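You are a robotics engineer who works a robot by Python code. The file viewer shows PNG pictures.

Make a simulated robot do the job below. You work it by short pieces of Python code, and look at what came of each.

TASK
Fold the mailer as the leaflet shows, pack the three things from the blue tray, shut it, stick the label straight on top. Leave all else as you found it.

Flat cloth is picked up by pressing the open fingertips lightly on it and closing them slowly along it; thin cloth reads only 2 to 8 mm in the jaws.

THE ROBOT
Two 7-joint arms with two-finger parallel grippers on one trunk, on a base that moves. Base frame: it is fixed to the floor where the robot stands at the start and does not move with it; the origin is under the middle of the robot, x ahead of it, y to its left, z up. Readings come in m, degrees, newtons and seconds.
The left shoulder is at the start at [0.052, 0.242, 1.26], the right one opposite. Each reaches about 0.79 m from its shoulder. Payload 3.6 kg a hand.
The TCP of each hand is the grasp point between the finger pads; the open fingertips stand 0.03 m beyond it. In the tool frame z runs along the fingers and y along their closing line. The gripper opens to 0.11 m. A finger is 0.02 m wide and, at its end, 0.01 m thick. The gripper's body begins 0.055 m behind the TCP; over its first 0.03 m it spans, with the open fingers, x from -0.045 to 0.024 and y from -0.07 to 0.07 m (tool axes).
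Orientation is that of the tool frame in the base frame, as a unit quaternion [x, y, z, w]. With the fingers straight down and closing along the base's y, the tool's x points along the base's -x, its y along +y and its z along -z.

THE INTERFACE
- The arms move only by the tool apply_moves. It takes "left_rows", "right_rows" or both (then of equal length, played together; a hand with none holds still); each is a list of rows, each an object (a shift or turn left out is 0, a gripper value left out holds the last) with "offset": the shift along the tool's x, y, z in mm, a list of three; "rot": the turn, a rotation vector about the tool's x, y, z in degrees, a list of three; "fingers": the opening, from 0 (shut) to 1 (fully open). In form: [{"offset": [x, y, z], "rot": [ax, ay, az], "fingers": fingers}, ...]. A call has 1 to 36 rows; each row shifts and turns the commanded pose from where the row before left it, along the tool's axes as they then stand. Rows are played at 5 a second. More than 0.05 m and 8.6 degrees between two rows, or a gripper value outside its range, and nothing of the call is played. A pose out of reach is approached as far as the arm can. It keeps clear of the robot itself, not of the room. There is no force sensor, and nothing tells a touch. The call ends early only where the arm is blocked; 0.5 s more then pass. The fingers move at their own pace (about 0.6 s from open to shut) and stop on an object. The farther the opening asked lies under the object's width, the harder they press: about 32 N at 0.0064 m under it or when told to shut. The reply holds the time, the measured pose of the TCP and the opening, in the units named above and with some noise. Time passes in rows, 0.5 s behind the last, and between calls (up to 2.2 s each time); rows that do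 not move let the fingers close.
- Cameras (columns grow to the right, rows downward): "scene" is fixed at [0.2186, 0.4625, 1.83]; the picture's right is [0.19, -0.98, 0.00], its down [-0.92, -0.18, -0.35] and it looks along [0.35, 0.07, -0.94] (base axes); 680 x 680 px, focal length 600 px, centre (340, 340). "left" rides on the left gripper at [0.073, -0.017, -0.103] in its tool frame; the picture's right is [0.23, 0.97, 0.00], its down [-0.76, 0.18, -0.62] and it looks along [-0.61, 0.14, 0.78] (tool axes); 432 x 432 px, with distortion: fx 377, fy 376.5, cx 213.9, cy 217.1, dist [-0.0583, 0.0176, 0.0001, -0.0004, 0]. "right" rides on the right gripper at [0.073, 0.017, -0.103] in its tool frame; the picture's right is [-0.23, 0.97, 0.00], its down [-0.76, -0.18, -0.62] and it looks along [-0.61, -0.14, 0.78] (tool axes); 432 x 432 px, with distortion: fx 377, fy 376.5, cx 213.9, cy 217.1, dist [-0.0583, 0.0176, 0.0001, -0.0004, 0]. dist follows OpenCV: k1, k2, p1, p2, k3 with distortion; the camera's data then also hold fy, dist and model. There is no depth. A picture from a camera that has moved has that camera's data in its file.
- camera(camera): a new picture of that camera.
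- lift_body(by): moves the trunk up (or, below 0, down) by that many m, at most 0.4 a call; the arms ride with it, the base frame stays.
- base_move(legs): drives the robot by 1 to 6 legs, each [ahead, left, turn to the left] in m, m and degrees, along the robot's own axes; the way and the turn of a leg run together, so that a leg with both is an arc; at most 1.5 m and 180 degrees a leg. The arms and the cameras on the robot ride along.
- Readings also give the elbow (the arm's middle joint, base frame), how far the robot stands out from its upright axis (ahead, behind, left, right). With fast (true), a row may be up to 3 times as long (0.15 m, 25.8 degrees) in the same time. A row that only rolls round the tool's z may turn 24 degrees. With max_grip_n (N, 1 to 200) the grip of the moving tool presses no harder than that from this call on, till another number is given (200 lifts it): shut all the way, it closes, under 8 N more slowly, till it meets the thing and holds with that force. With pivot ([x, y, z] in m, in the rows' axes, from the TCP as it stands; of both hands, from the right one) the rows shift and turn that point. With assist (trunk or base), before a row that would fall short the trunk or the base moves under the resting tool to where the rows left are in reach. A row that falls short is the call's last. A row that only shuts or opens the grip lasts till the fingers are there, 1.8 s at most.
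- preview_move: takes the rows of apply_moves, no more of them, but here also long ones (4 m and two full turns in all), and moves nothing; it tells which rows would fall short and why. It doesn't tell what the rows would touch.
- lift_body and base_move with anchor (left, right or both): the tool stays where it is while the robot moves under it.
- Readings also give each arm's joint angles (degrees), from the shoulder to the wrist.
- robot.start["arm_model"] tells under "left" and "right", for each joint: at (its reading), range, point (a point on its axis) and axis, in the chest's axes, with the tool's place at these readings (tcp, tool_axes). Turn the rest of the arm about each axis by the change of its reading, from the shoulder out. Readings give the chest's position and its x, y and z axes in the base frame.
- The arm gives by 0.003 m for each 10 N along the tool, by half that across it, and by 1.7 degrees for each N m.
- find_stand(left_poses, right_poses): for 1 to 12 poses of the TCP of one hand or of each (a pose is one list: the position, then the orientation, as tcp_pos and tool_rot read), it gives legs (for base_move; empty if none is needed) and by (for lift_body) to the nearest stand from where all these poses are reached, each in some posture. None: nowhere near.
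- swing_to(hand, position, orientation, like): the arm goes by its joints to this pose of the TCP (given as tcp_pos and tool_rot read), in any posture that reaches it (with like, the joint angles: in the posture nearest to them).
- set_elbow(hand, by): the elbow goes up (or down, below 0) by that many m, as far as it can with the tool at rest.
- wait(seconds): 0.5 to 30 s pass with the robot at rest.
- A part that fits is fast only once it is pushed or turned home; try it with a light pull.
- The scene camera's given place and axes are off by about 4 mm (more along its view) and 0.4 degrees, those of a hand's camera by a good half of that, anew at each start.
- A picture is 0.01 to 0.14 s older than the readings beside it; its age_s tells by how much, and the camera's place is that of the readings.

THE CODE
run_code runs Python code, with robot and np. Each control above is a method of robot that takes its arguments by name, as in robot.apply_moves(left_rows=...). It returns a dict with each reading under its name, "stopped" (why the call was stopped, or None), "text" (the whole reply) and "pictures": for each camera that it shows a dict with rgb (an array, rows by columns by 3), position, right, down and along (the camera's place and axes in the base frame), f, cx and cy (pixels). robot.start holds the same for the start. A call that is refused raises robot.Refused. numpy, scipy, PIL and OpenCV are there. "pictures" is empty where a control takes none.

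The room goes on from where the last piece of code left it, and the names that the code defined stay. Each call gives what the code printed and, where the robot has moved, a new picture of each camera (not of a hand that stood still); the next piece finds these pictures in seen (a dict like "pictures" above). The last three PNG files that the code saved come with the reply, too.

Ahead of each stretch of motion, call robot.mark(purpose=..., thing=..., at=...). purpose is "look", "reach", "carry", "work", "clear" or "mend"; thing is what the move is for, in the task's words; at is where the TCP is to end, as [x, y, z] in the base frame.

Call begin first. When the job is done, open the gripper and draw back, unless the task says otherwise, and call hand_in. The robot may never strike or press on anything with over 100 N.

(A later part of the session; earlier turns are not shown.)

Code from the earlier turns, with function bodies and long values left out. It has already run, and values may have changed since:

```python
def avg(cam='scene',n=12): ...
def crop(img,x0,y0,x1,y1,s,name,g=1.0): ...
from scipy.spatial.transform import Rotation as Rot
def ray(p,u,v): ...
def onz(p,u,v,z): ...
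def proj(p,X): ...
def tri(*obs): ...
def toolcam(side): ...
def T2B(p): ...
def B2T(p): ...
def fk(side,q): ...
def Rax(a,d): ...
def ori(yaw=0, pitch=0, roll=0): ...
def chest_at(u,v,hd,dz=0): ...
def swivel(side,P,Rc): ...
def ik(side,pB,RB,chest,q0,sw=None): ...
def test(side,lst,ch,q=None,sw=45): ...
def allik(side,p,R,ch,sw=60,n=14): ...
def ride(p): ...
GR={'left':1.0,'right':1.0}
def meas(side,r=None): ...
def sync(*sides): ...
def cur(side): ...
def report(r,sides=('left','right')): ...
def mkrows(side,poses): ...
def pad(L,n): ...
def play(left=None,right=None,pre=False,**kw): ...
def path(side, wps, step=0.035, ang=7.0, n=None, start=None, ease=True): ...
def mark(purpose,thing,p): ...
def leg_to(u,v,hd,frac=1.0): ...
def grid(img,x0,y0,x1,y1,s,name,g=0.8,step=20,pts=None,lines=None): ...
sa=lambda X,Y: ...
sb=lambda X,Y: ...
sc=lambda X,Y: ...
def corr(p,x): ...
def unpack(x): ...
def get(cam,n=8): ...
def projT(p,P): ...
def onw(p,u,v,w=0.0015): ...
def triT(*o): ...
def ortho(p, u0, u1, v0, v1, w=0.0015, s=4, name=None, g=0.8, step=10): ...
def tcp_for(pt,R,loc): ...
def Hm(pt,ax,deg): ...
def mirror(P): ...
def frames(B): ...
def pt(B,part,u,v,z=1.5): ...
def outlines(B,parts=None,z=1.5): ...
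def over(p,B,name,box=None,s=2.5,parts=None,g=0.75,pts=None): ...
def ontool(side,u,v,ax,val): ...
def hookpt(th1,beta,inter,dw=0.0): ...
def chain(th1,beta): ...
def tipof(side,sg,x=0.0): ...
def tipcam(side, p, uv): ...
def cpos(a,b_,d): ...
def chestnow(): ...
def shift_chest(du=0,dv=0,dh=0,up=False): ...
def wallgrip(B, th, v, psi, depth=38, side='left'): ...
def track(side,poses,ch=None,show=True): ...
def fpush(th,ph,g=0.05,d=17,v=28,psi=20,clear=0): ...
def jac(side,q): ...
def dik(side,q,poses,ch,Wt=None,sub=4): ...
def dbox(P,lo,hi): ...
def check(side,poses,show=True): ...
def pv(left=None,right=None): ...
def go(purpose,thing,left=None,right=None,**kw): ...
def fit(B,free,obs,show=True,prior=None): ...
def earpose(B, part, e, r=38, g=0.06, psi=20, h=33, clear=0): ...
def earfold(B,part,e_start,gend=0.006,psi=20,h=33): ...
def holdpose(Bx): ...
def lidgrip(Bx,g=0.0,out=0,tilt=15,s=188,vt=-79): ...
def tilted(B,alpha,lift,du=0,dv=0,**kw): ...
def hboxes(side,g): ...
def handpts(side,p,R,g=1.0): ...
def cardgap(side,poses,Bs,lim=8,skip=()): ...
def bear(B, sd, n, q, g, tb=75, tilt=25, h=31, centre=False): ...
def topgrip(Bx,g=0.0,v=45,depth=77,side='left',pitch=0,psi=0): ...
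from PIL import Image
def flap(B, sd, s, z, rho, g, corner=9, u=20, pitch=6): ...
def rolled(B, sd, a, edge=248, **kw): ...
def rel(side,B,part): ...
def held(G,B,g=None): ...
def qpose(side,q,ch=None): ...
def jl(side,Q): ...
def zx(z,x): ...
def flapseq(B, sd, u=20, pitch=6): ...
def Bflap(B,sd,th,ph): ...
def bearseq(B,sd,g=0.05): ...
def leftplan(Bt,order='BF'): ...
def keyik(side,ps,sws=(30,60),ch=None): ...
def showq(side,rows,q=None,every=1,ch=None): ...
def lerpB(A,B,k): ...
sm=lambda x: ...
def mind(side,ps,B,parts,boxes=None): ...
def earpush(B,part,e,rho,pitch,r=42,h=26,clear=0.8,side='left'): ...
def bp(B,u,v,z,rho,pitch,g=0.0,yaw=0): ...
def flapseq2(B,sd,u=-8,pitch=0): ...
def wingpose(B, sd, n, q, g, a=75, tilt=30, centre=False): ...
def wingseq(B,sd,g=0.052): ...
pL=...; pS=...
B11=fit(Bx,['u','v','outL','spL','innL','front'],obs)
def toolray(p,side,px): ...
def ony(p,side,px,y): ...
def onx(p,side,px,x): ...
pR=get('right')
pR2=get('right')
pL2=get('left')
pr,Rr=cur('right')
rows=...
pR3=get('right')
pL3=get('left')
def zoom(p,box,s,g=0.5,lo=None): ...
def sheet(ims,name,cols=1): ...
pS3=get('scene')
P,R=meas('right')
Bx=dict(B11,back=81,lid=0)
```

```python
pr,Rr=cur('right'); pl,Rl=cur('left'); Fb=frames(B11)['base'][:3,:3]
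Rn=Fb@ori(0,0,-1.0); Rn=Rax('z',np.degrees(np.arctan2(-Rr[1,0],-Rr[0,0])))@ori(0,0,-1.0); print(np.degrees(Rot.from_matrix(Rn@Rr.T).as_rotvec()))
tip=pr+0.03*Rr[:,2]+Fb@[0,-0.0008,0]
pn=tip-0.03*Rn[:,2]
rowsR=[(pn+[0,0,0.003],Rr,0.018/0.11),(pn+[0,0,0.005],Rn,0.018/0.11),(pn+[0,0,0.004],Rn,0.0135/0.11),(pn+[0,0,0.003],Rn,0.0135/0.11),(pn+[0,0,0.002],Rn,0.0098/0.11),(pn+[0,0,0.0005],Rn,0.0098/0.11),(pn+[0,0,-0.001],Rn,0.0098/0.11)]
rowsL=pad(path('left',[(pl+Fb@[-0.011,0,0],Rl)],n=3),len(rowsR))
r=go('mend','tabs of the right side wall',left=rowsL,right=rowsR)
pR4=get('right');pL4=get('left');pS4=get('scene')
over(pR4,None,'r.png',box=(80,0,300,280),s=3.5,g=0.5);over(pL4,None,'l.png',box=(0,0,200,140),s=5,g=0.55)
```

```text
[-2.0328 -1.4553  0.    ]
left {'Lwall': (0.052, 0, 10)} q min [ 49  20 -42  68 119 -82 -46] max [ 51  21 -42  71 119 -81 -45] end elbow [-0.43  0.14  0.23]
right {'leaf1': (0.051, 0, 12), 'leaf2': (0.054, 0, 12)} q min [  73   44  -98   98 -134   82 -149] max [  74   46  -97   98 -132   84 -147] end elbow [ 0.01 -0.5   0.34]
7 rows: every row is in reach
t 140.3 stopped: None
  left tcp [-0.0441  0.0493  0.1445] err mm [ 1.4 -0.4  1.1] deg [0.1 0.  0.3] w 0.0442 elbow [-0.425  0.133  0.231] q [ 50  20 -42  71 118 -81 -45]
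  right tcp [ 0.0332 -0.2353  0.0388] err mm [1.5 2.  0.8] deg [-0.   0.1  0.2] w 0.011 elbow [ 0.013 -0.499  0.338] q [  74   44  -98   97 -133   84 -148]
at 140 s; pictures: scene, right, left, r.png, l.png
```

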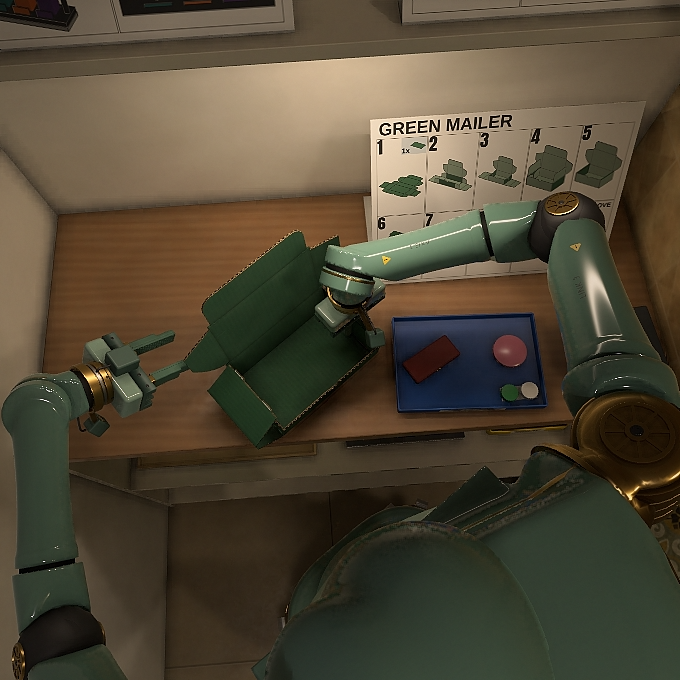

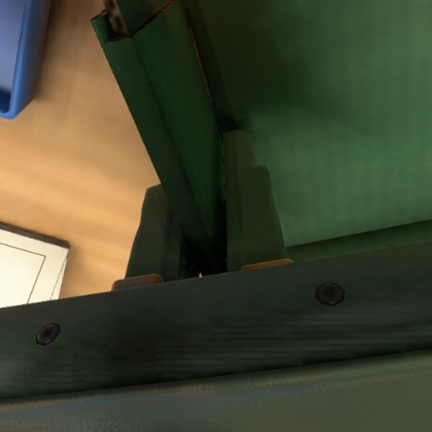

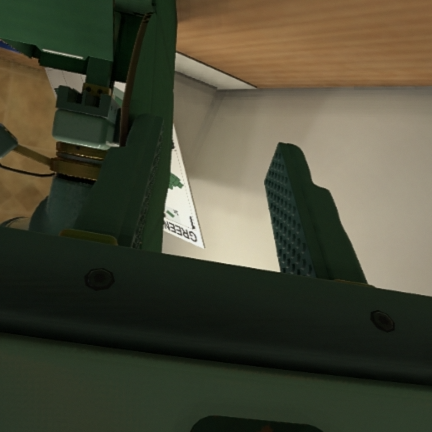

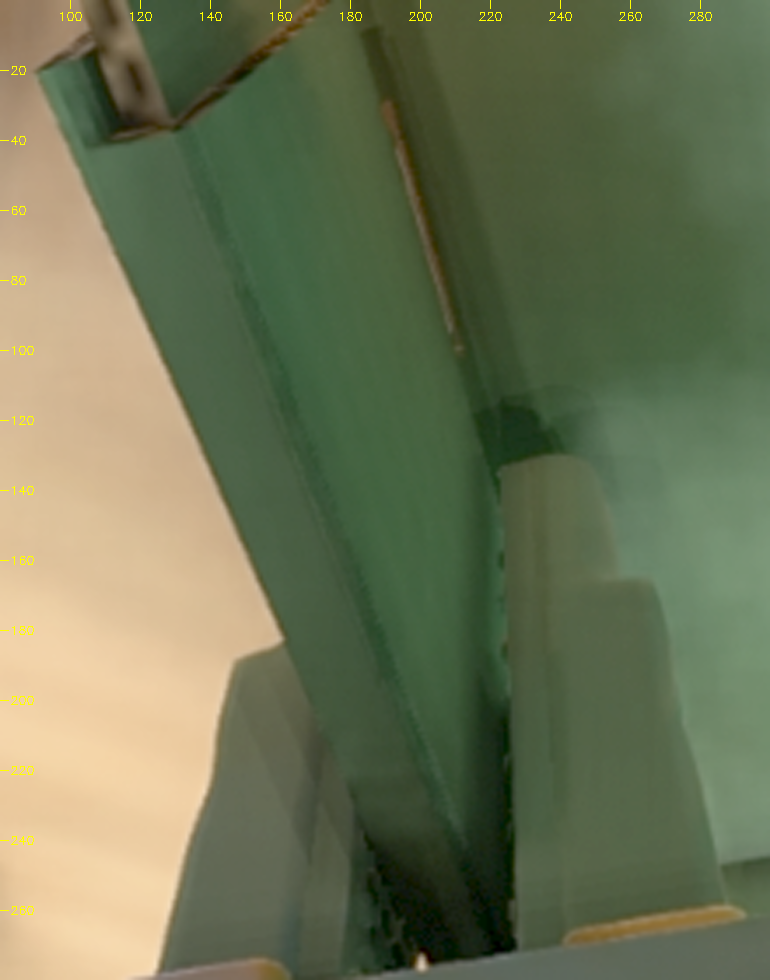

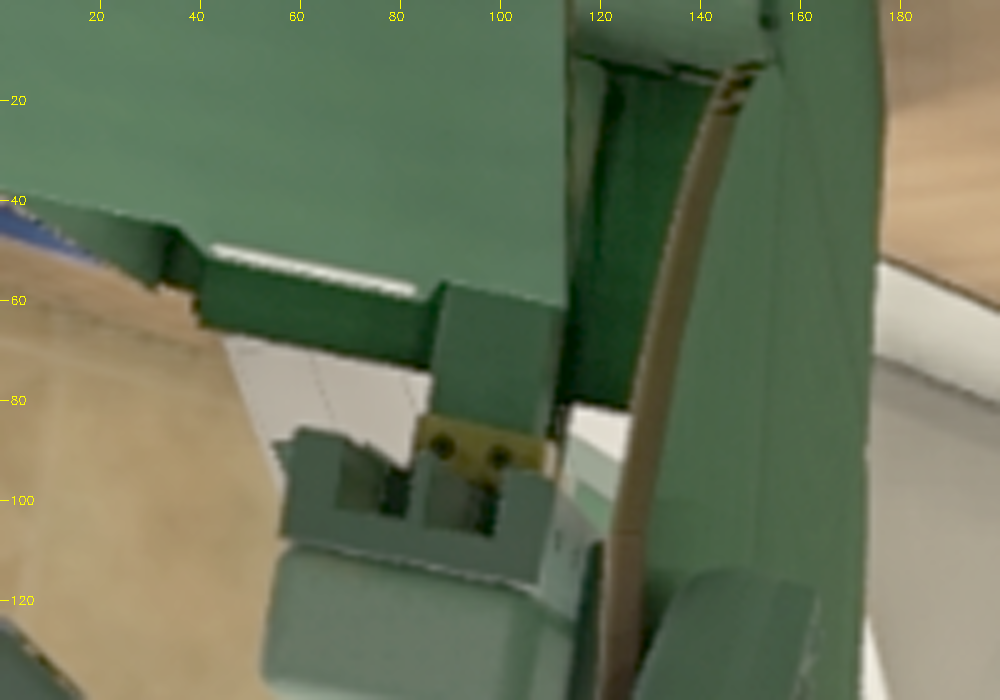

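```python
def flapP(B,sd,s,z,rho,g,u=32,pitch=35,ref=0,corner=0):
    # like flap, hand leaning 'pitch' along the wall; (u,s,z) is the low tip corner of the inner (ref 0) or outer (ref 1) pad
    F=frames(B)['base']; R=F[:3,:3]@Rax('x',-sd*rho)@ori(0,pitch,0); p=(F@[u,sd*s,z,1])[:3]/1000
    return (tcp_for(p,R,[0.01*np.sign(pitch),(sd*g/2 if ref else -sd*(g/2+corner))/1000,0.03]),R,g/110)
B12=dict(B11,back=82,lid=0,outL=50,spL=40,innL=52)
preL=flapP(B12,1,150,34,48,96,ref=1)
pl,Rl=cur('left')
via=[wingpose(B11,1,-12,80,0.045,68,tilt=34),wingpose(B11,1,40,110,0.05,75,tilt=42),(preL[0]+frames(B12)['base'][:3,:3]@[-0.005,0.05,0.05],frames(B12)['base'][:3,:3]@Rax('z',-15)@Rax('x',-46)@ori(0,28,0),0.85),preL]
rowsL=path('left',via,ang=8.2); qe=showq('left',rowsL,every=2); cardgap('left',rowsL,B12,lim=12)
SEQ=[(flapP(B12,1,136,33,48,96,ref=1),50,142),(flapP(B12,1,121,32,46,90,ref=1),70,162),(flapP(B12,1,110.5,30,42,76,ref=1),88,180),(flapP(B12,1,110,27,36,62,ref=1),89,192),
(flapP(B12,1,110,24,28,52,ref=1),89,210),(flapP(B12,1,110,22,19,41,ref=1),89,228),(flapP(B12,1,109.6,20,10,28,ref=1),89,244),(flapP(B12,1,109.4,18,4,18,ref=1),89,257),(flapP(B12,1,109.3,15,0,10,ref=1),90,269),(flapP(B12,1,109.3,6,0,10,ref=1),90,270)]
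Fi=np.linalg.inv(frames(B12)['base'])
for ps,th,ph in SEQ:
    p,R,g=ps; print(th,ph,[(Fi@np.r_[(p+R@v)*1000,1])[:3].round(0) for v in ([0.01,-g*0.055,0.03],[0.01,g*0.055,0.03],[0.024,0,-0.055])])
showq('left',[s[0] for s in SEQ],qe,3); cardgap('left',[s[0] for s in SEQ],[Bflap(B12,1,s[1],s[2]) for s in SEQ],lim=8); check('left',rowsL+[s[0] for s in SEQ])
```

```text
0 [-0.048  0.067  0.146] [ 51.  22. -42.  69. 120. -83. -45.] sw 46 E [-0.42  0.14  0.24]
2 [-0.102  0.08   0.16 ] [ 50.  32. -45.  85. 118. -85. -34.] sw 54 E [-0.47  0.17  0.25]
4 [-0.117  0.072  0.162] [ 48.  36. -46.  92. 114. -81. -20.] sw 56 E [-0.49  0.18  0.25]
6 [-0.12   0.063  0.16 ] [ 46.  38. -47.  97. 110. -74.  -5.] sw 57 E [-0.51  0.18  0.25]
8 [-0.122  0.052  0.156] [ 43.  39. -48. 101. 104. -67.  13.] sw 58 E [-0.52  0.18  0.24]
10 [-0.123  0.038  0.151] [ 41.  40. -49. 105.  95. -62.  32.] sw 59 E [-0.52  0.18  0.24]
12 [-0.123  0.022  0.143] [ 39.  39. -50. 109.  85. -59.  55.] sw 58 E [-0.53  0.17  0.23]
14 [-0.111 -0.001  0.12 ] [ 31.  32. -48. 112.  59. -57.  76.] sw 49 E [-0.53  0.13  0.19]
16 [-0.09  -0.022  0.09 ] [ 23.  22. -46. 108.  38. -55.  84.] sw 35 E [-0.52  0.08  0.15]
   left ('f-', 'wingL') [(0, 4.2)]
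   left ('f+', 'outL') [(15, 11.7), (16, 11.2)]
   left ('f+', 'spL') [(15, 11.8)]
   left ('f-', 'innL') [(16, 11.9)]
50 142 [array([ 32.,  72., 104.]), array([ 32., 136.,  33.]), array([-28., 150., 110.])]
70 162 [array([32., 58., 97.]), array([ 32., 121.,  32.]), array([-28., 134., 107.])]
88 180 [array([32., 54., 81.]), array([ 32., 110.,  30.]), array([-28., 123., 101.])]
89 192 [array([32., 60., 63.]), array([ 32., 110.,  27.]), array([-28., 121.,  95.])]
89 210 [array([32., 64., 48.]), array([ 32., 110.,  24.]), array([-28., 116.,  91.])]
89 228 [array([32., 71., 35.]), array([ 32., 110.,  22.]), array([-28., 111.,  87.])]
89 244 [array([32., 82., 25.]), array([ 32., 110.,  20.]), array([-28., 107.,  83.])]
89 257 [array([32., 91., 19.]), array([ 32., 109.,  18.]), array([-28., 105.,  80.])]
90 269 [array([32., 99., 15.]), array([ 32., 109.,  15.]), array([-28., 104.,  77.])]
90 270 [array([32., 99.,  6.]), array([ 32., 109.,   6.]), array([-28., 104.,  68.])]
0 [-0.082 -0.033  0.089] [ 23.  20. -47. 107.  36. -56.  84.] sw 33 E [-0.52  0.07  0.15]
3 [-0.068 -0.052  0.069] [ 25.  13. -50. 103.  30. -69.  87.] sw 28 E [-0.48  0.04  0.15]
6 [-0.068 -0.054  0.052] [ 29.   3. -54.  95.  26. -96.  89.] sw 25 E [-0.44  0.01  0.15]
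9 [-0.069 -0.051  0.036] [  30.   -0.  -57.   89.   23. -102.   90.] sw 24 E [-0.42 -0.    0.15]
   left ('f+', 'outL') [(0, 1.2), (1, 2.4), (2, 2.3), (3, 2.3), (4, 2.3), (5, 2.3), (6, 1.8), (7, 1.5), (8, 1.6), (9, 1.6)]
   left ('F+', 'outL') [(0, 4.2), (6, 5.1), (7, 2.6), (8, 1.6), (9, 1.6)]
   left ('f+', 'spL') [(0, 4.2)]
   left ('F+', 'spL') [(0, 4.2), (7, 4.0), (8, 1.6), (9, 1.6)]
   left ('f+', 'earBL') [(2, 5.4), (3, 4.9), (4, 5.0), (5, 5.2), (6, 4.7), (7, 4.5), (8, 3.9), (9, 4.0)]
   left ('f-', 'innL') [(3, 2.1), (4, 1.2), (5, 1.0), (6, 0.0), (7, 0.0), (8, 0.8), (9, 1.7)]
   left ('F-', 'innL') [(6, 5.2), (7, 3.1), (8, 1.2), (9, 1.7)]
   left ('F+', 'earBL') [(7, 5.6), (8, 3.8), (9, 3.8)]
   left ('F-', 'spL') [(7, 7.3), (8, 1.7), (9, 1.7)]
   left ('f-', 'earBL') [(8, 5.6), (9, 5.6)]
   left ('F-', 'earBL') [(8, 5.9), (9, 5.8)]
   left ('f+', 'base') [(9, 5.5)]
   left ('f-', 'base') [(9, 5.3)]
   left ('body', 'earFL') [(9, 4.9)]
   left ('body', 'outL') [(9, 0.5)]
   left ('body', 'spL') [(9, 0.6)]
   left ('body', 'innL') [(9, 0.8)]
left {'Lwall': (0.03, 1, 10)} q min [  23    0  -57   69   23 -104  -45] max [ 52  40 -42 112 120 -55  90] end elbow [-0.42 -0.    0.15]
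at 140 s; pictures: none, as the robot has not moved
```

```python
r=go('mend','left side wall of the mailer',left=rowsL)
pR5=get('right');pL5=get('left');pS5=get('scene')
over(pR5,None,'r.png',box=(80,0,300,280),s=3.5,g=0.5);over(pL5,B12,'l.png',box=(0,0,432,432),s=2.2,g=0.55);over(pS5,B12,'s.png',box=(130,200,430,500),s=3)
```

```text
left {'Lwall': (0.03, 1, 10)} q min [ 23  22 -50  69  38 -85 -45] max [ 52  40 -42 112 120 -55  84] end elbow [-0.52  0.08  0.15]
17 rows: every row is in reach
t 144.3 stopped: None
  left tcp [-0.0893 -0.0217  0.0911] err mm [0.9 0.1 1.2] deg [ 0.  0. -0.] w 0.0954 elbow [-0.522  0.081  0.156] q [ 24  23 -47 108  38 -55  85]
  right tcp [ 0.0333 -0.2353  0.0386] err mm [1.7 2.1 0.6] deg [-0.   0.1  0.2] w 0.0105 elbow [ 0.013 -0.499  0.338] q [  74   44  -98   97 -134   84 -148]
at 144 s; pictures: scene, left, r.png, l.png, s.png
```

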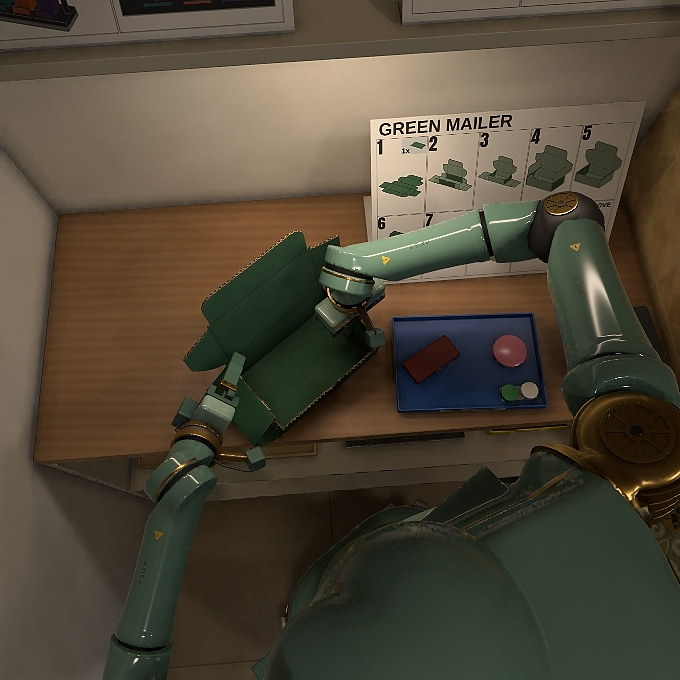

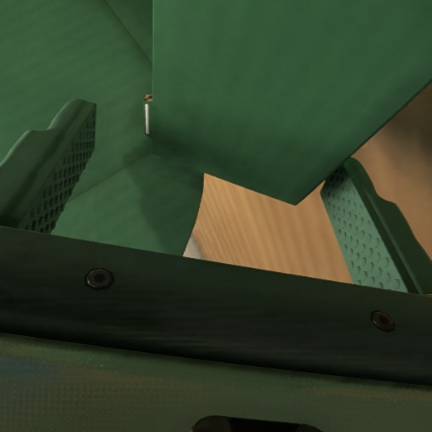

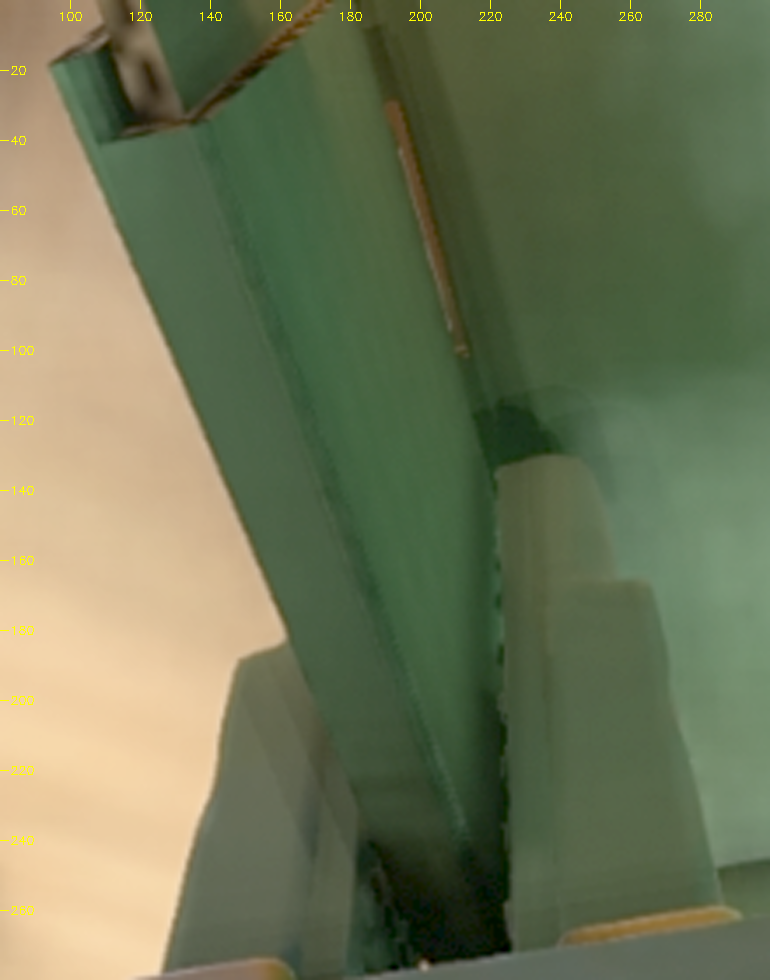

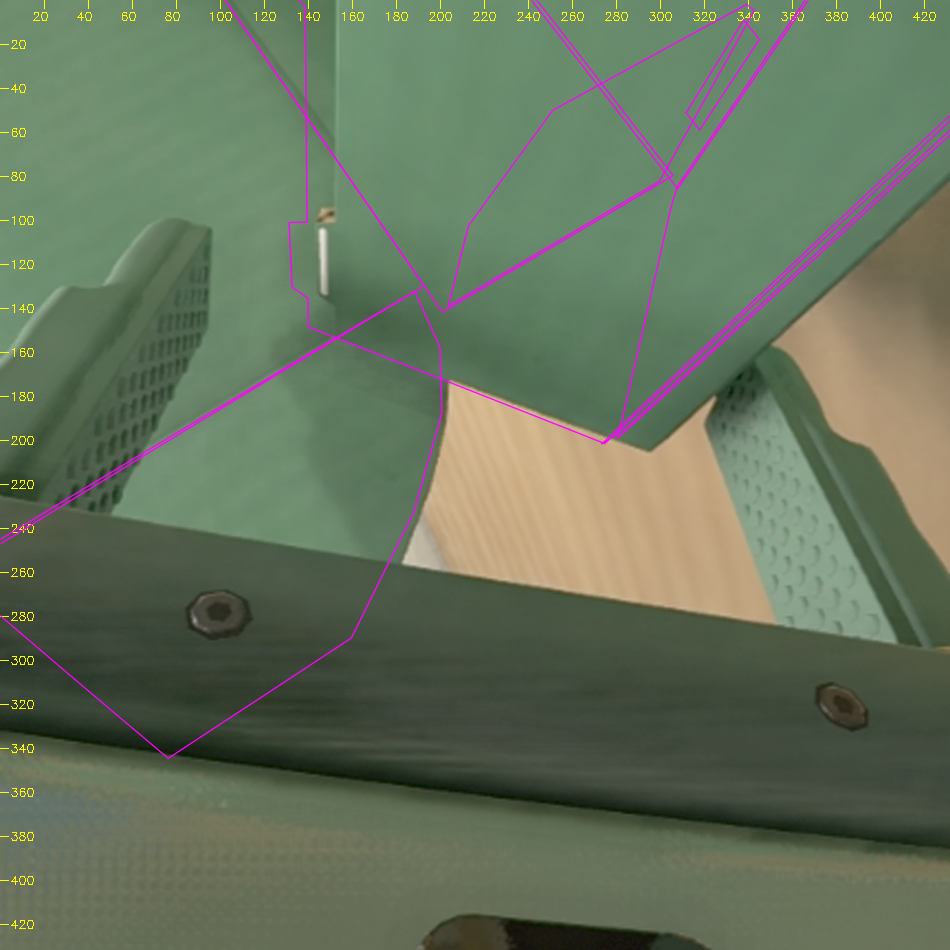

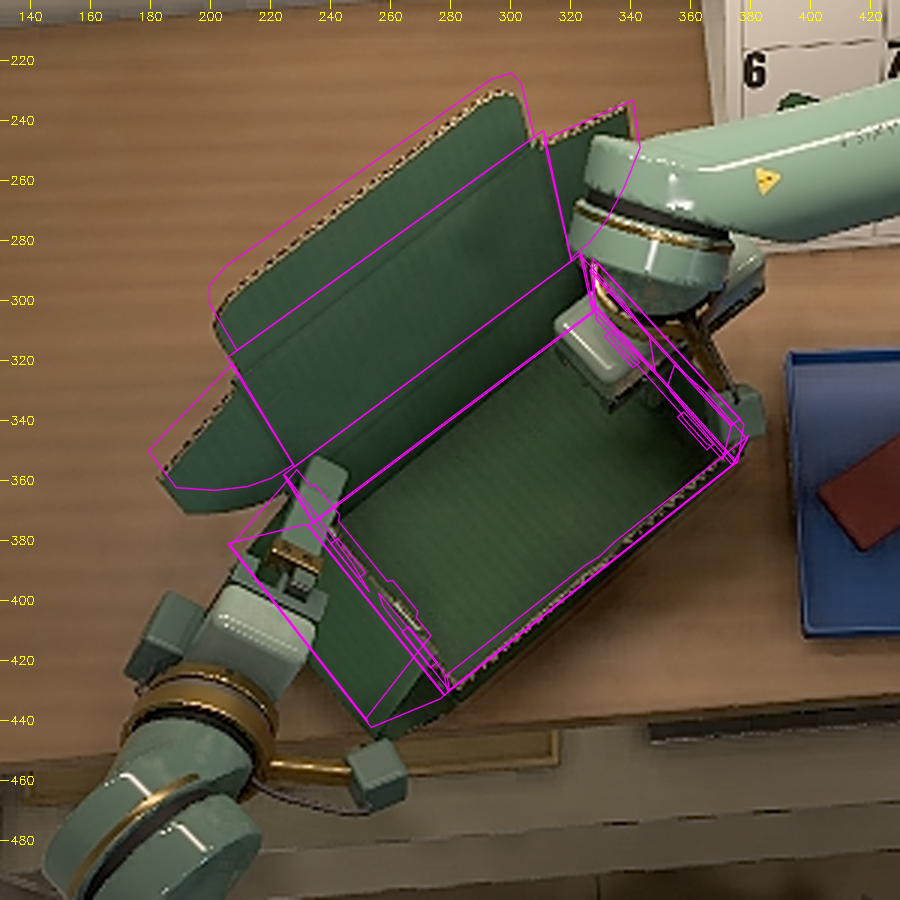

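```python
over(pS5,None,'s.png',box=(170,320,330,470),s=6,g=0.5);over(pS5,None,'s2.png',box=(270,220,400,400),s=6,g=0.5)
```

```text
at 144 s; pictures: s.png, s2.png
```

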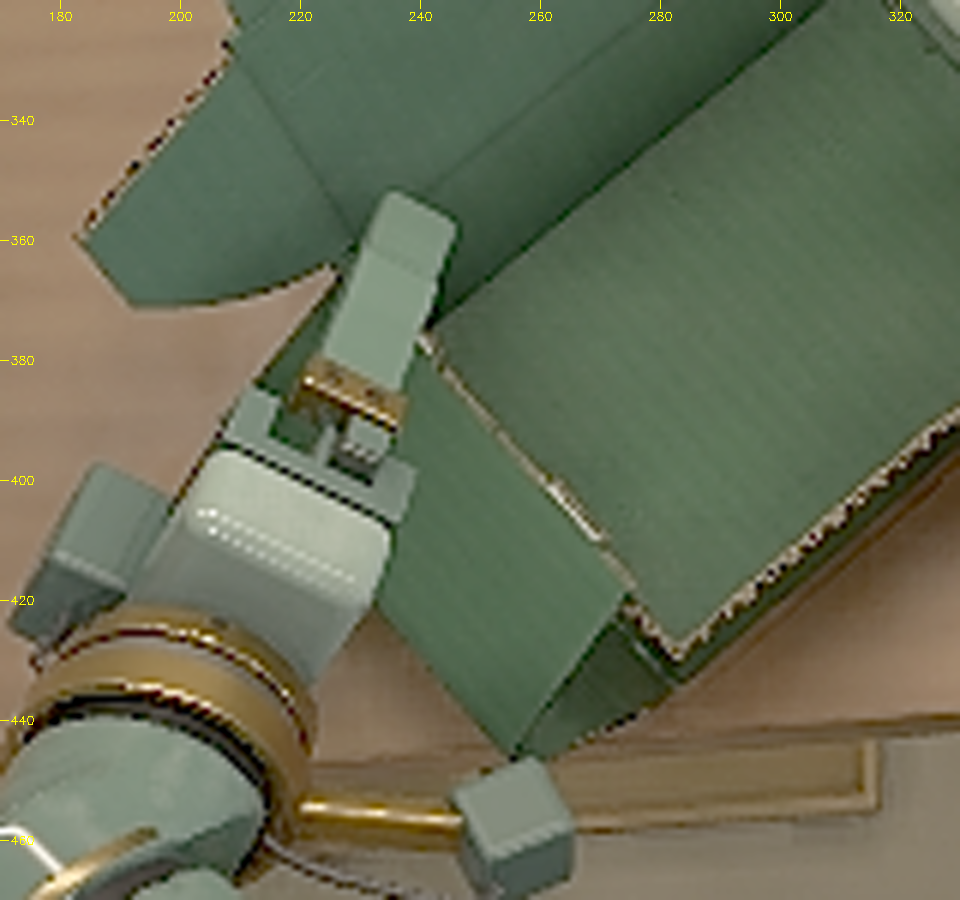

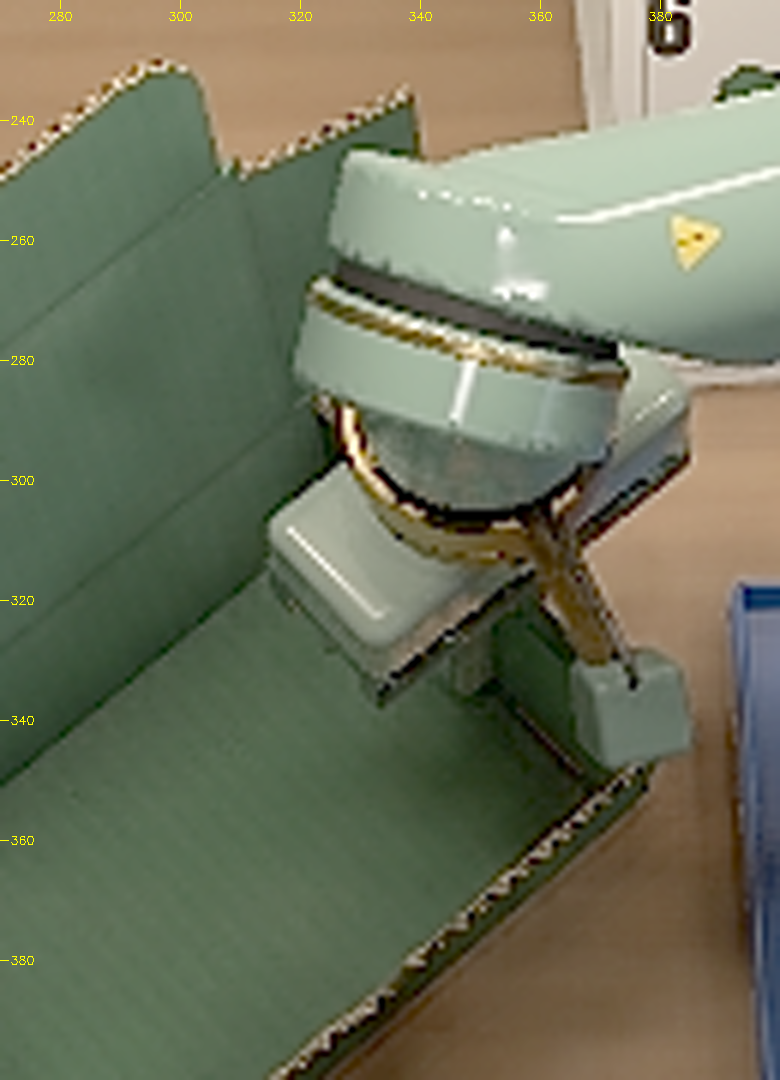

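```python
obs=[(pS5,'innL',(-58,245,.75),(276,417.7)),(pS5,'innL',(-44,247.5,.75),(270,410)),(pS5,'innL',(-23,247.5,.75),(261.3,400)),(pS5,'spL',(-61.2,178,0),(255.3,445.5)),
(pS5,'front',(-129.7,104.5,.75),(282.7,429.5)),(pS5,'base',(-64.2,107.7,0),(283.3,434.7)),(pS5,'wingL',(185,154,.75),(191.7,371)),(pS5,'wingL',(228,154,.75),(182.5,359.5)),(pS5,'wingR',(228,-154,.75),(338.3,235.3)),
(pS5,'lid',(254,-94,.75),(307.5,248.5)),(pS5,'lid',(254,94,.75),(209,326)),
(pS5,'base',((63,-100),(63,100)),(245,372.5)),(pS5,'base',((63,-100),(63,100)),(310,318.5)),(pS5,'back',((130,-100),(130,100)),(250,344.5)),(pS5,'back',((130,-100),(130,100)),(310,295)),
(pS5,'front',((-129.7,-100,.75),(-129.7,100,.75)),(300,414.5)),(pS5,'front',((-129.7,-100,.75),(-129.7,100,.75)),(360,364)),
(pL5,'innL',(23,247.5,0),(146.5,104)),(pL5,'innL',(44,247.5,0),(147.5,134)),(pL5,'spL',(61.2,179,0),(295.5,204.5)),(pL5,'innL',((58,245,0),(61.2,180.7,0)),(204,172.5)),(pL5,'spL',((61.2,179,0),(-61.2,179,0)),(400,104)),
(pL5,'base',((63,-100),(63,100)),(150,64)) if False else (pL5,'back',((130,-100),(130,100)),(100,184)),
(pR5,'base',((63,-100),(63,100)),(288,246)),(pR5,'base',(-47,-99.5),(193,29)),(pR5,'base',(-20.5,-99.5),(212.5,101))]
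B13=fit(dict(B12,rol=0,w=-1.2),['u','v','yaw','back','lid','front','outL','spL','innL','rol'],obs,prior={'rol':1,'spL':0.05})
over(pL5,B13,'l.png',box=(0,0,432,432),s=2.2,g=0.55);over(pS5,B13,'s.png',box=(130,200,430,500),s=3)
```

```text
{'u': -31.14, 'v': -150.85, 'yaw': 37.79, 'back': 82.44, 'lid': 1.99, 'front': 81.5, 'outL': 51.96, 'spL': -20.67, 'innL': 110.63, 'rol': 0.08} res [ -0.6  -0.7   0.4  -0.8   0.3  -0.6   0.4  -0.3   0.9  -0.2  -1.2   0.   -0.7  -0.9  -0.2  -0.4   0.5  -0.3   0.7  -0.1   1.1  -0.4  -0.7  -0.4  -0.6   0.
   0.4  -0.9  -0.2  -2.1  -0.6   0.7   2.3  -2.3  -0.4  -1.  109.4  -1.4   0.   -0.1   0.8  -0.3]
at 144 s; pictures: l.png, s.png
```

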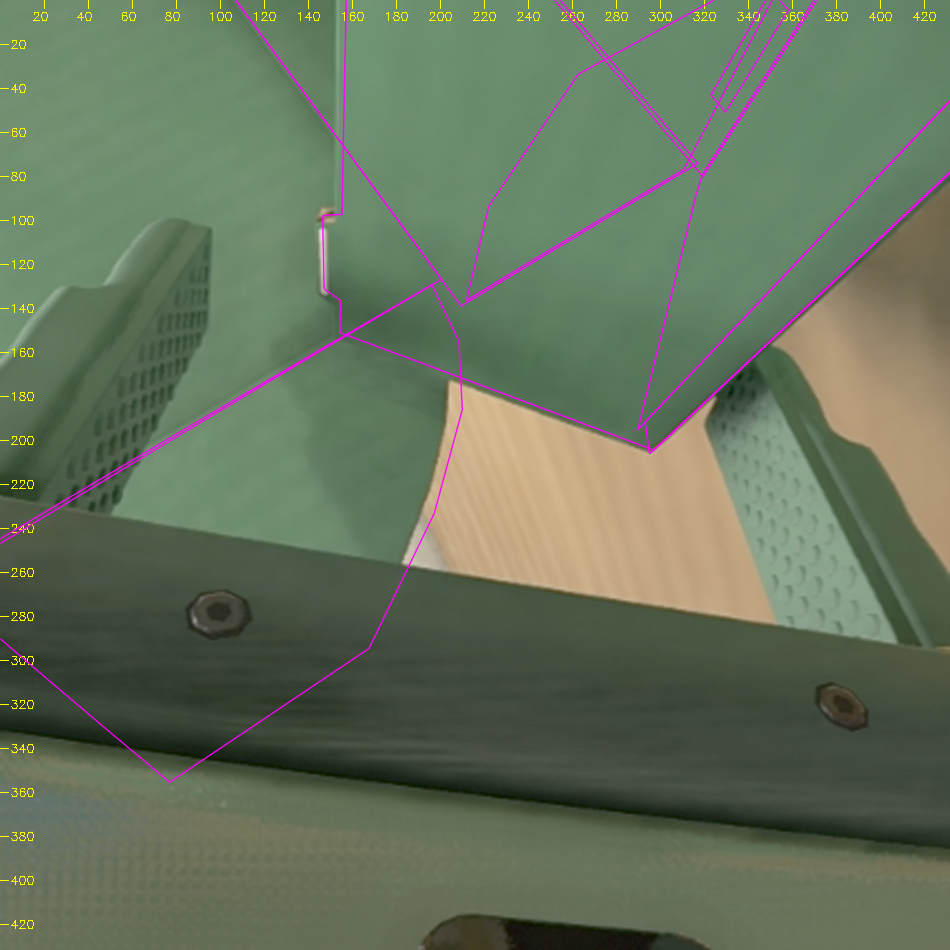

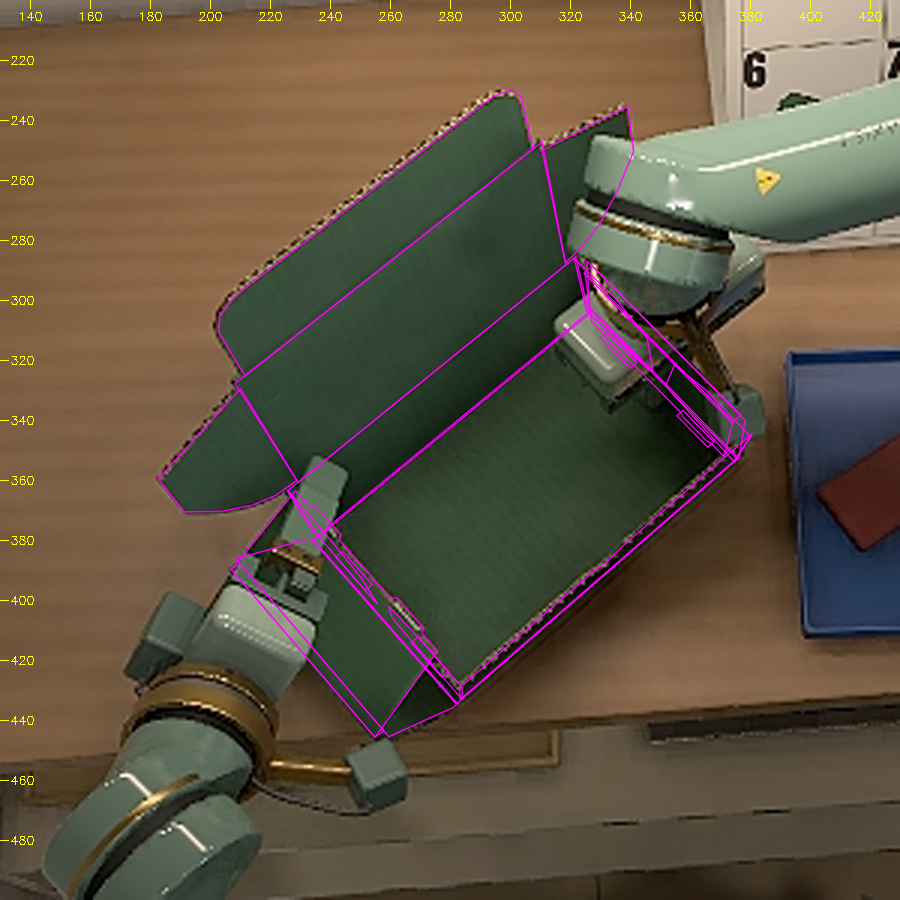

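```python
pL5=get('left',16)
def zs(p,box,s):
    x0,y0,x1,y1=box; a=p['rgb'].astype(float)[y0:y1,x0:x1]; g=a[...,1]; lo,hi=np.percentile(g,[1,70]); a=np.clip((g-lo)/(hi-lo+8),0,1)
    return Image.fromarray((a*255).astype(np.uint8)).resize((int((x1-x0)*s),int((y1-y0)*s)),Image.BICUBIC).convert('RGB')
sheet([zoom(pL5,(250,160,330,220),8,0.6),zs(pL5,(250,160,330,220),8),zoom(pL5,(352,60,432,120),8,0.6),zs(pL5,(352,60,432,120),8)],'a.png',2)
for y in (90,120): print(pL5['rgb'][y,360-(y-90):425-(y-90),1].astype(int))
obs2=[o for o in obs if not(o[0] is obs[17][0] and o[1] in('spL','back'))]
for sp in (0,20,40,60):
    Bx=fit(dict(B13,spL=sp,innL=90-sp),['u','v','yaw','outL','innL'],obs2,show=False); print(sp,Bx['outL'],Bx['innL'],[projT(pL5,pt(Bx,k,61.2,v,-0.7))[0].round(1) for k,v in (('innL',180.7),('spL',180.7),('spL',174),('outL',174))])
```

```text
[83 82 82 82 82 82 82 82 82 82 82 82 82 82 82 82 82 82 82 82 82 82 83 83 82 82 81 80 80 79 78 77 76 76 76 75 74 73 72 71 70 70 69 69 69 68 69 69 68 69 69 68 68
 67 68 68 68 66 58 52 48 45 48 52 55]
[82 83 82 83 82 81 81 81 81 81 81 81 81 82 81 81 81 81 81 82 81 80 81 81 82 81 81 80 79 78 78 77 77 76 75 74 73 73 72 71 70 71 70 70 69 69 69 68 68 68 68 68 68
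 68 68 64 55 46 39 39 47 50 50 49 48]
0 49.87 92.03 [array([297.3, 209.7]), array([301.2, 207.7]), array([303.9, 193.8]), array([303.9, 193.8])]
20 48.05 73.48 [array([297.5, 209. ]), array([301.1, 207.8]), array([308.1, 196.1]), array([308.5, 195.1])]
40 46.38 54.07 [array([298.1, 206.8]), array([301. , 206.4]), array([311.8, 198. ]), array([312.7, 196.2])]
60 45.07 33.78 [array([298.9, 203.4]), array([300.8, 203.4]), array([314.2, 199.3]), array([316., 197.])]
at 144 s; pictures: a.png
```

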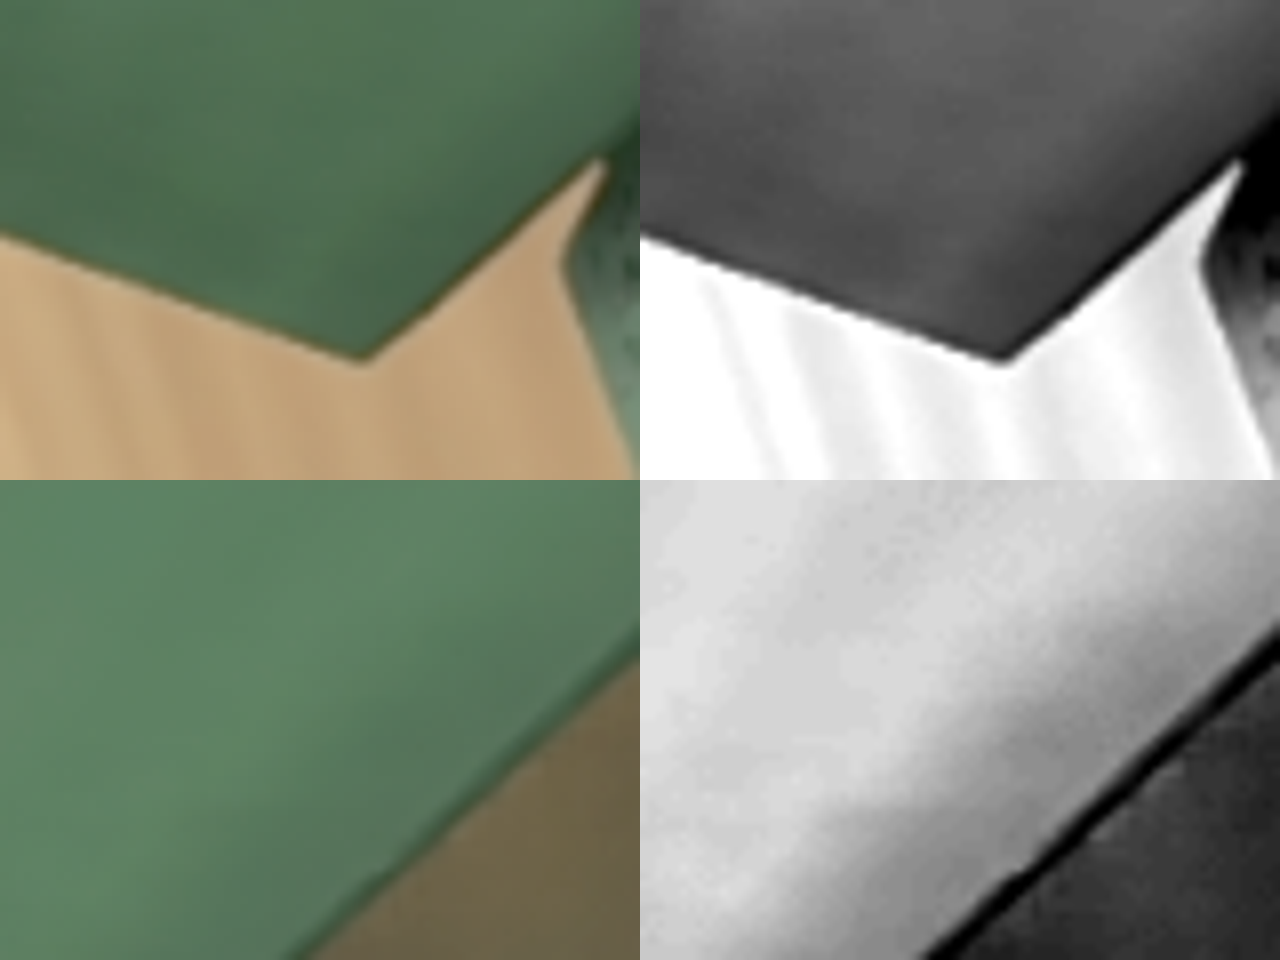

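```python
B13=dict(B13,outL=47,spL=35,innL=57)
def lagg(rows,g0): 
    gs=[g0]+[r_[2] for r_ in rows]; return [(r_[0],r_[1],gs[i]) for i,r_ in enumerate(rows)]+[rows[-1]]
P=lambda s,z,rho,g,pit=38:flapP(B13,1,s,z,rho,g,u=36,pitch=pit,ref=1)
SEQ=[(P(137,33,48,96,36),50,142),(P(121,32,46,90,37),70,162),(P(110.5,30,42,76),88,180),(P(110.2,27,36,62),89,192),
(P(110.2,25,28,52),89,210),(P(110.2,23,19,41),89,228),(P(109.8,21,10,28),89,244),(P(109.5,19.5,4,18),89,257),(P(109.3,17,-0.5,10.4),90,269)]
rowsL=lagg(path('left',[s[0] for s in SEQ],step=0.012,ang=6),GR['left'])
print([round(x[2]*110,1) for x in rowsL])
cardgap('left',[s[0] for s in SEQ],[Bflap(B13,1,s[1],s[2]) for s in SEQ],lim=9,skip=('innL','outL','spL','earBL'))
r=go('mend','left side wall of the mailer',left=rowsL)
pL6=get('left');pS6=get('scene'); Bx=dict(B13,outL=90,spL=60,innL=120)
over(pL6,None,'l0.png',box=(0,0,432,300),s=2.5,g=0.55);over(pL6,Bx,'l.png',box=(0,0,432,300),s=2.5,g=0.55);over(pS6,Bx,'s.png',box=(130,200,430,500),s=3)
```

```text
[96.0, 96.0, 95.7, 91.6, 82.4, 69.5, 59.2, 52.3, 45.6, 38.6, 30.6, 21.9, 14.1, 10.4]
left {'table': (0.056, 4, 18)} q min [  20   -2  -54   92   16 -103   86] max [ 26  22 -46 109  35 -55  91] end elbow [-0.43 -0.02  0.15]
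14 rows: every row is in reach
t 147.8 stopped: None
  left tcp [-0.0751 -0.0534  0.0473] err mm [-0.5 -0.1  1.6] deg [-0.2 -0.2 -0.2] w 0.0091 elbow [-0.433 -0.026  0.142] q [  26   -3  -53   92   16 -103   88]
  right tcp [ 0.0336 -0.2354  0.0384] err mm [1.9 1.9 0.4] deg [-0.1 -0.   0.2] w 0.0105 elbow [ 0.013 -0.499  0.338] q [  74   44  -98   97 -134   84 -148]
at 148 s; pictures: scene, left, l0.png, l.png, s.png
```

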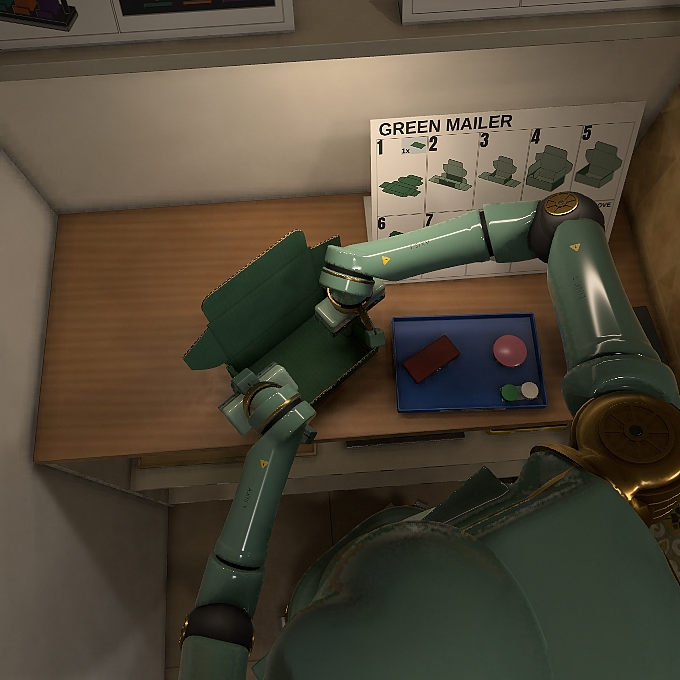

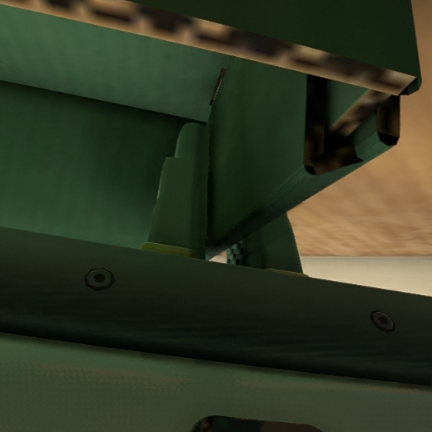

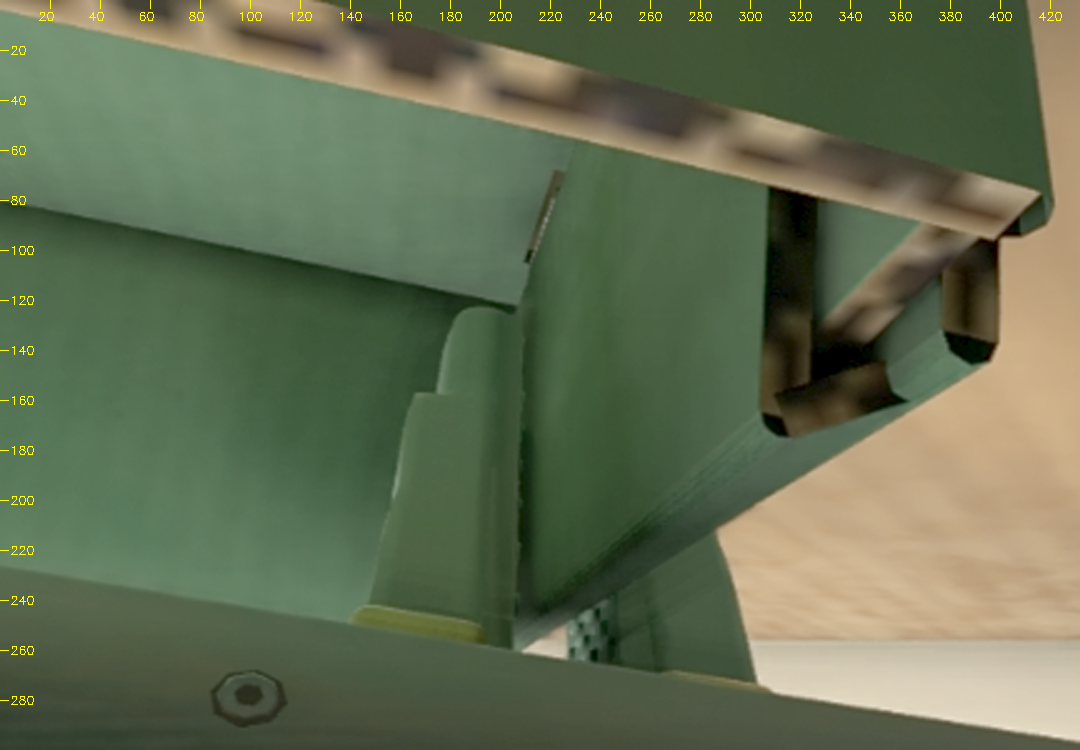

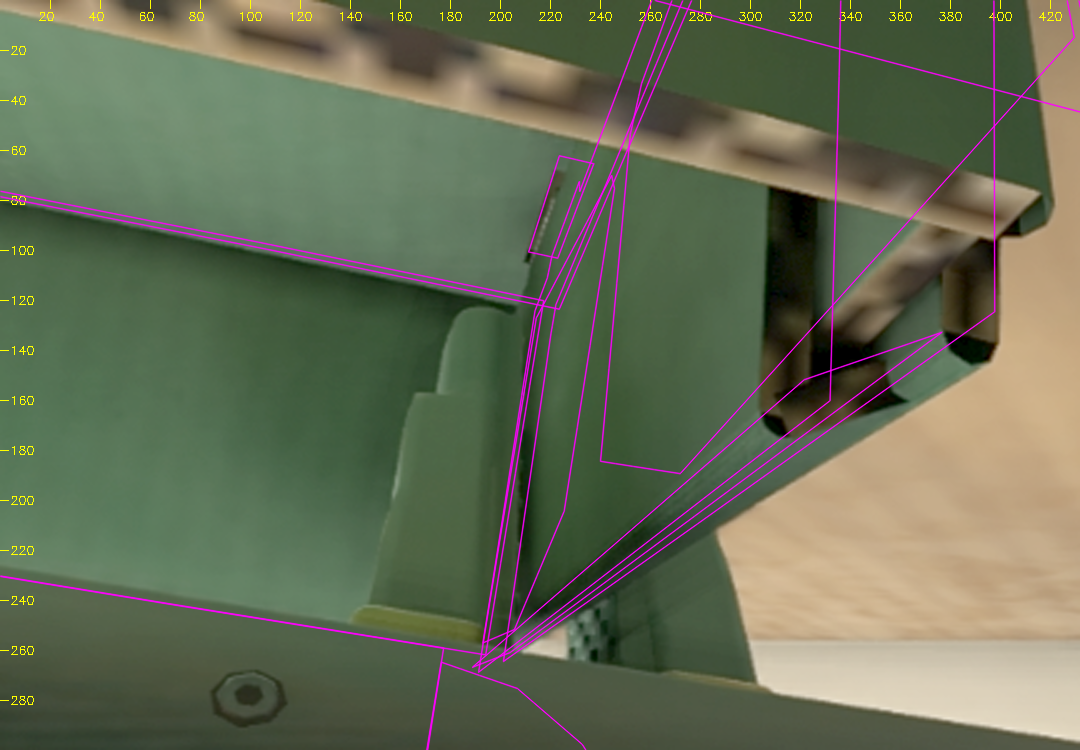

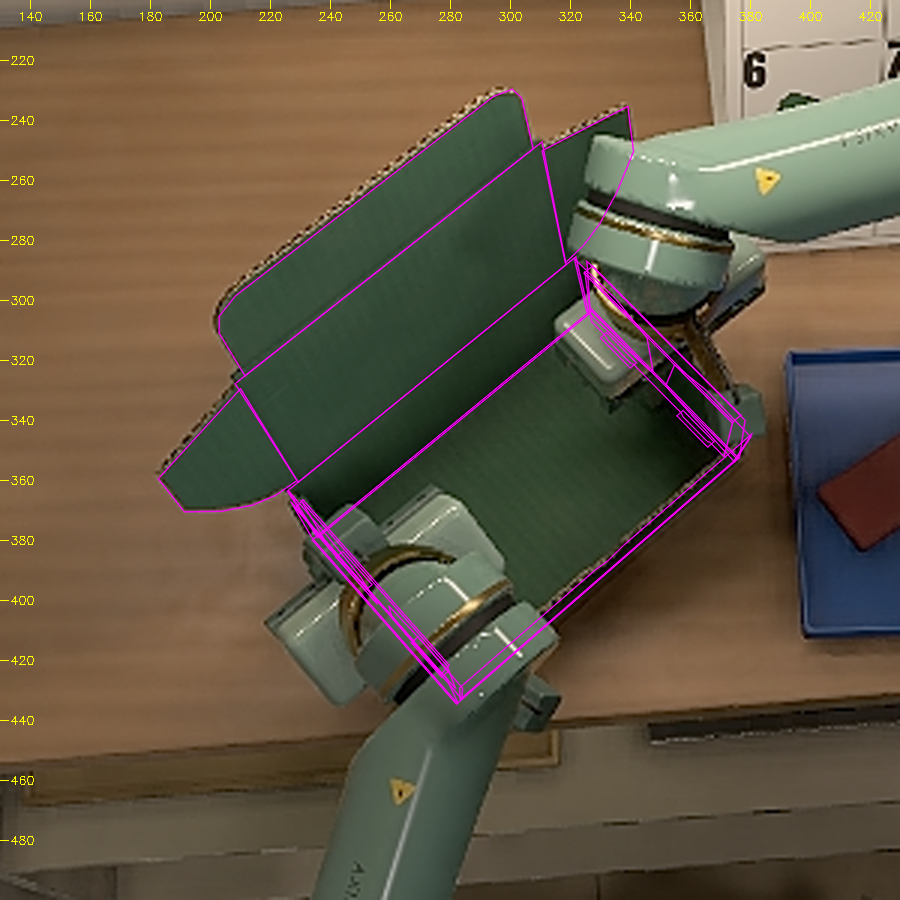

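```python
pl,Rl=cur('left')
rowsL=[(pl+[0,0,-d/1000],Rl) for d in (3,6,8.5,10.5,10.5)]
r=go('work','tabs of the left side wall',left=rowsL)
pL7=get('left')
over(pL7,None,'l0.png',box=(0,0,432,300),s=2.5,g=0.55)
```

```text
left {'table': (0.053, 3, 40)} q min [  26   -2  -54   90   15 -103   89] max [  26   -2  -54   91   15 -101   89] end elbow [-0.43 -0.02  0.14]
5 rows: every row is in reach
t 148.8 stopped: None
  left tcp [-0.0737 -0.0537  0.04  ] err mm [ 1.  -0.4  4.8] deg [-0.3  0.  -0. ] w 0.011 elbow [-0.433 -0.026  0.142] q [  26   -2  -54   91   15 -102   88]
  right tcp [ 0.0328 -0.2354  0.0387] err mm [1.1 1.9 0.7] deg [-0.1 -0.   0.2] w 0.0102 elbow [ 0.013 -0.499  0.338] q [  74   44  -98   97 -134   84 -148]
at 149 s; pictures: scene, left, l0.png
```

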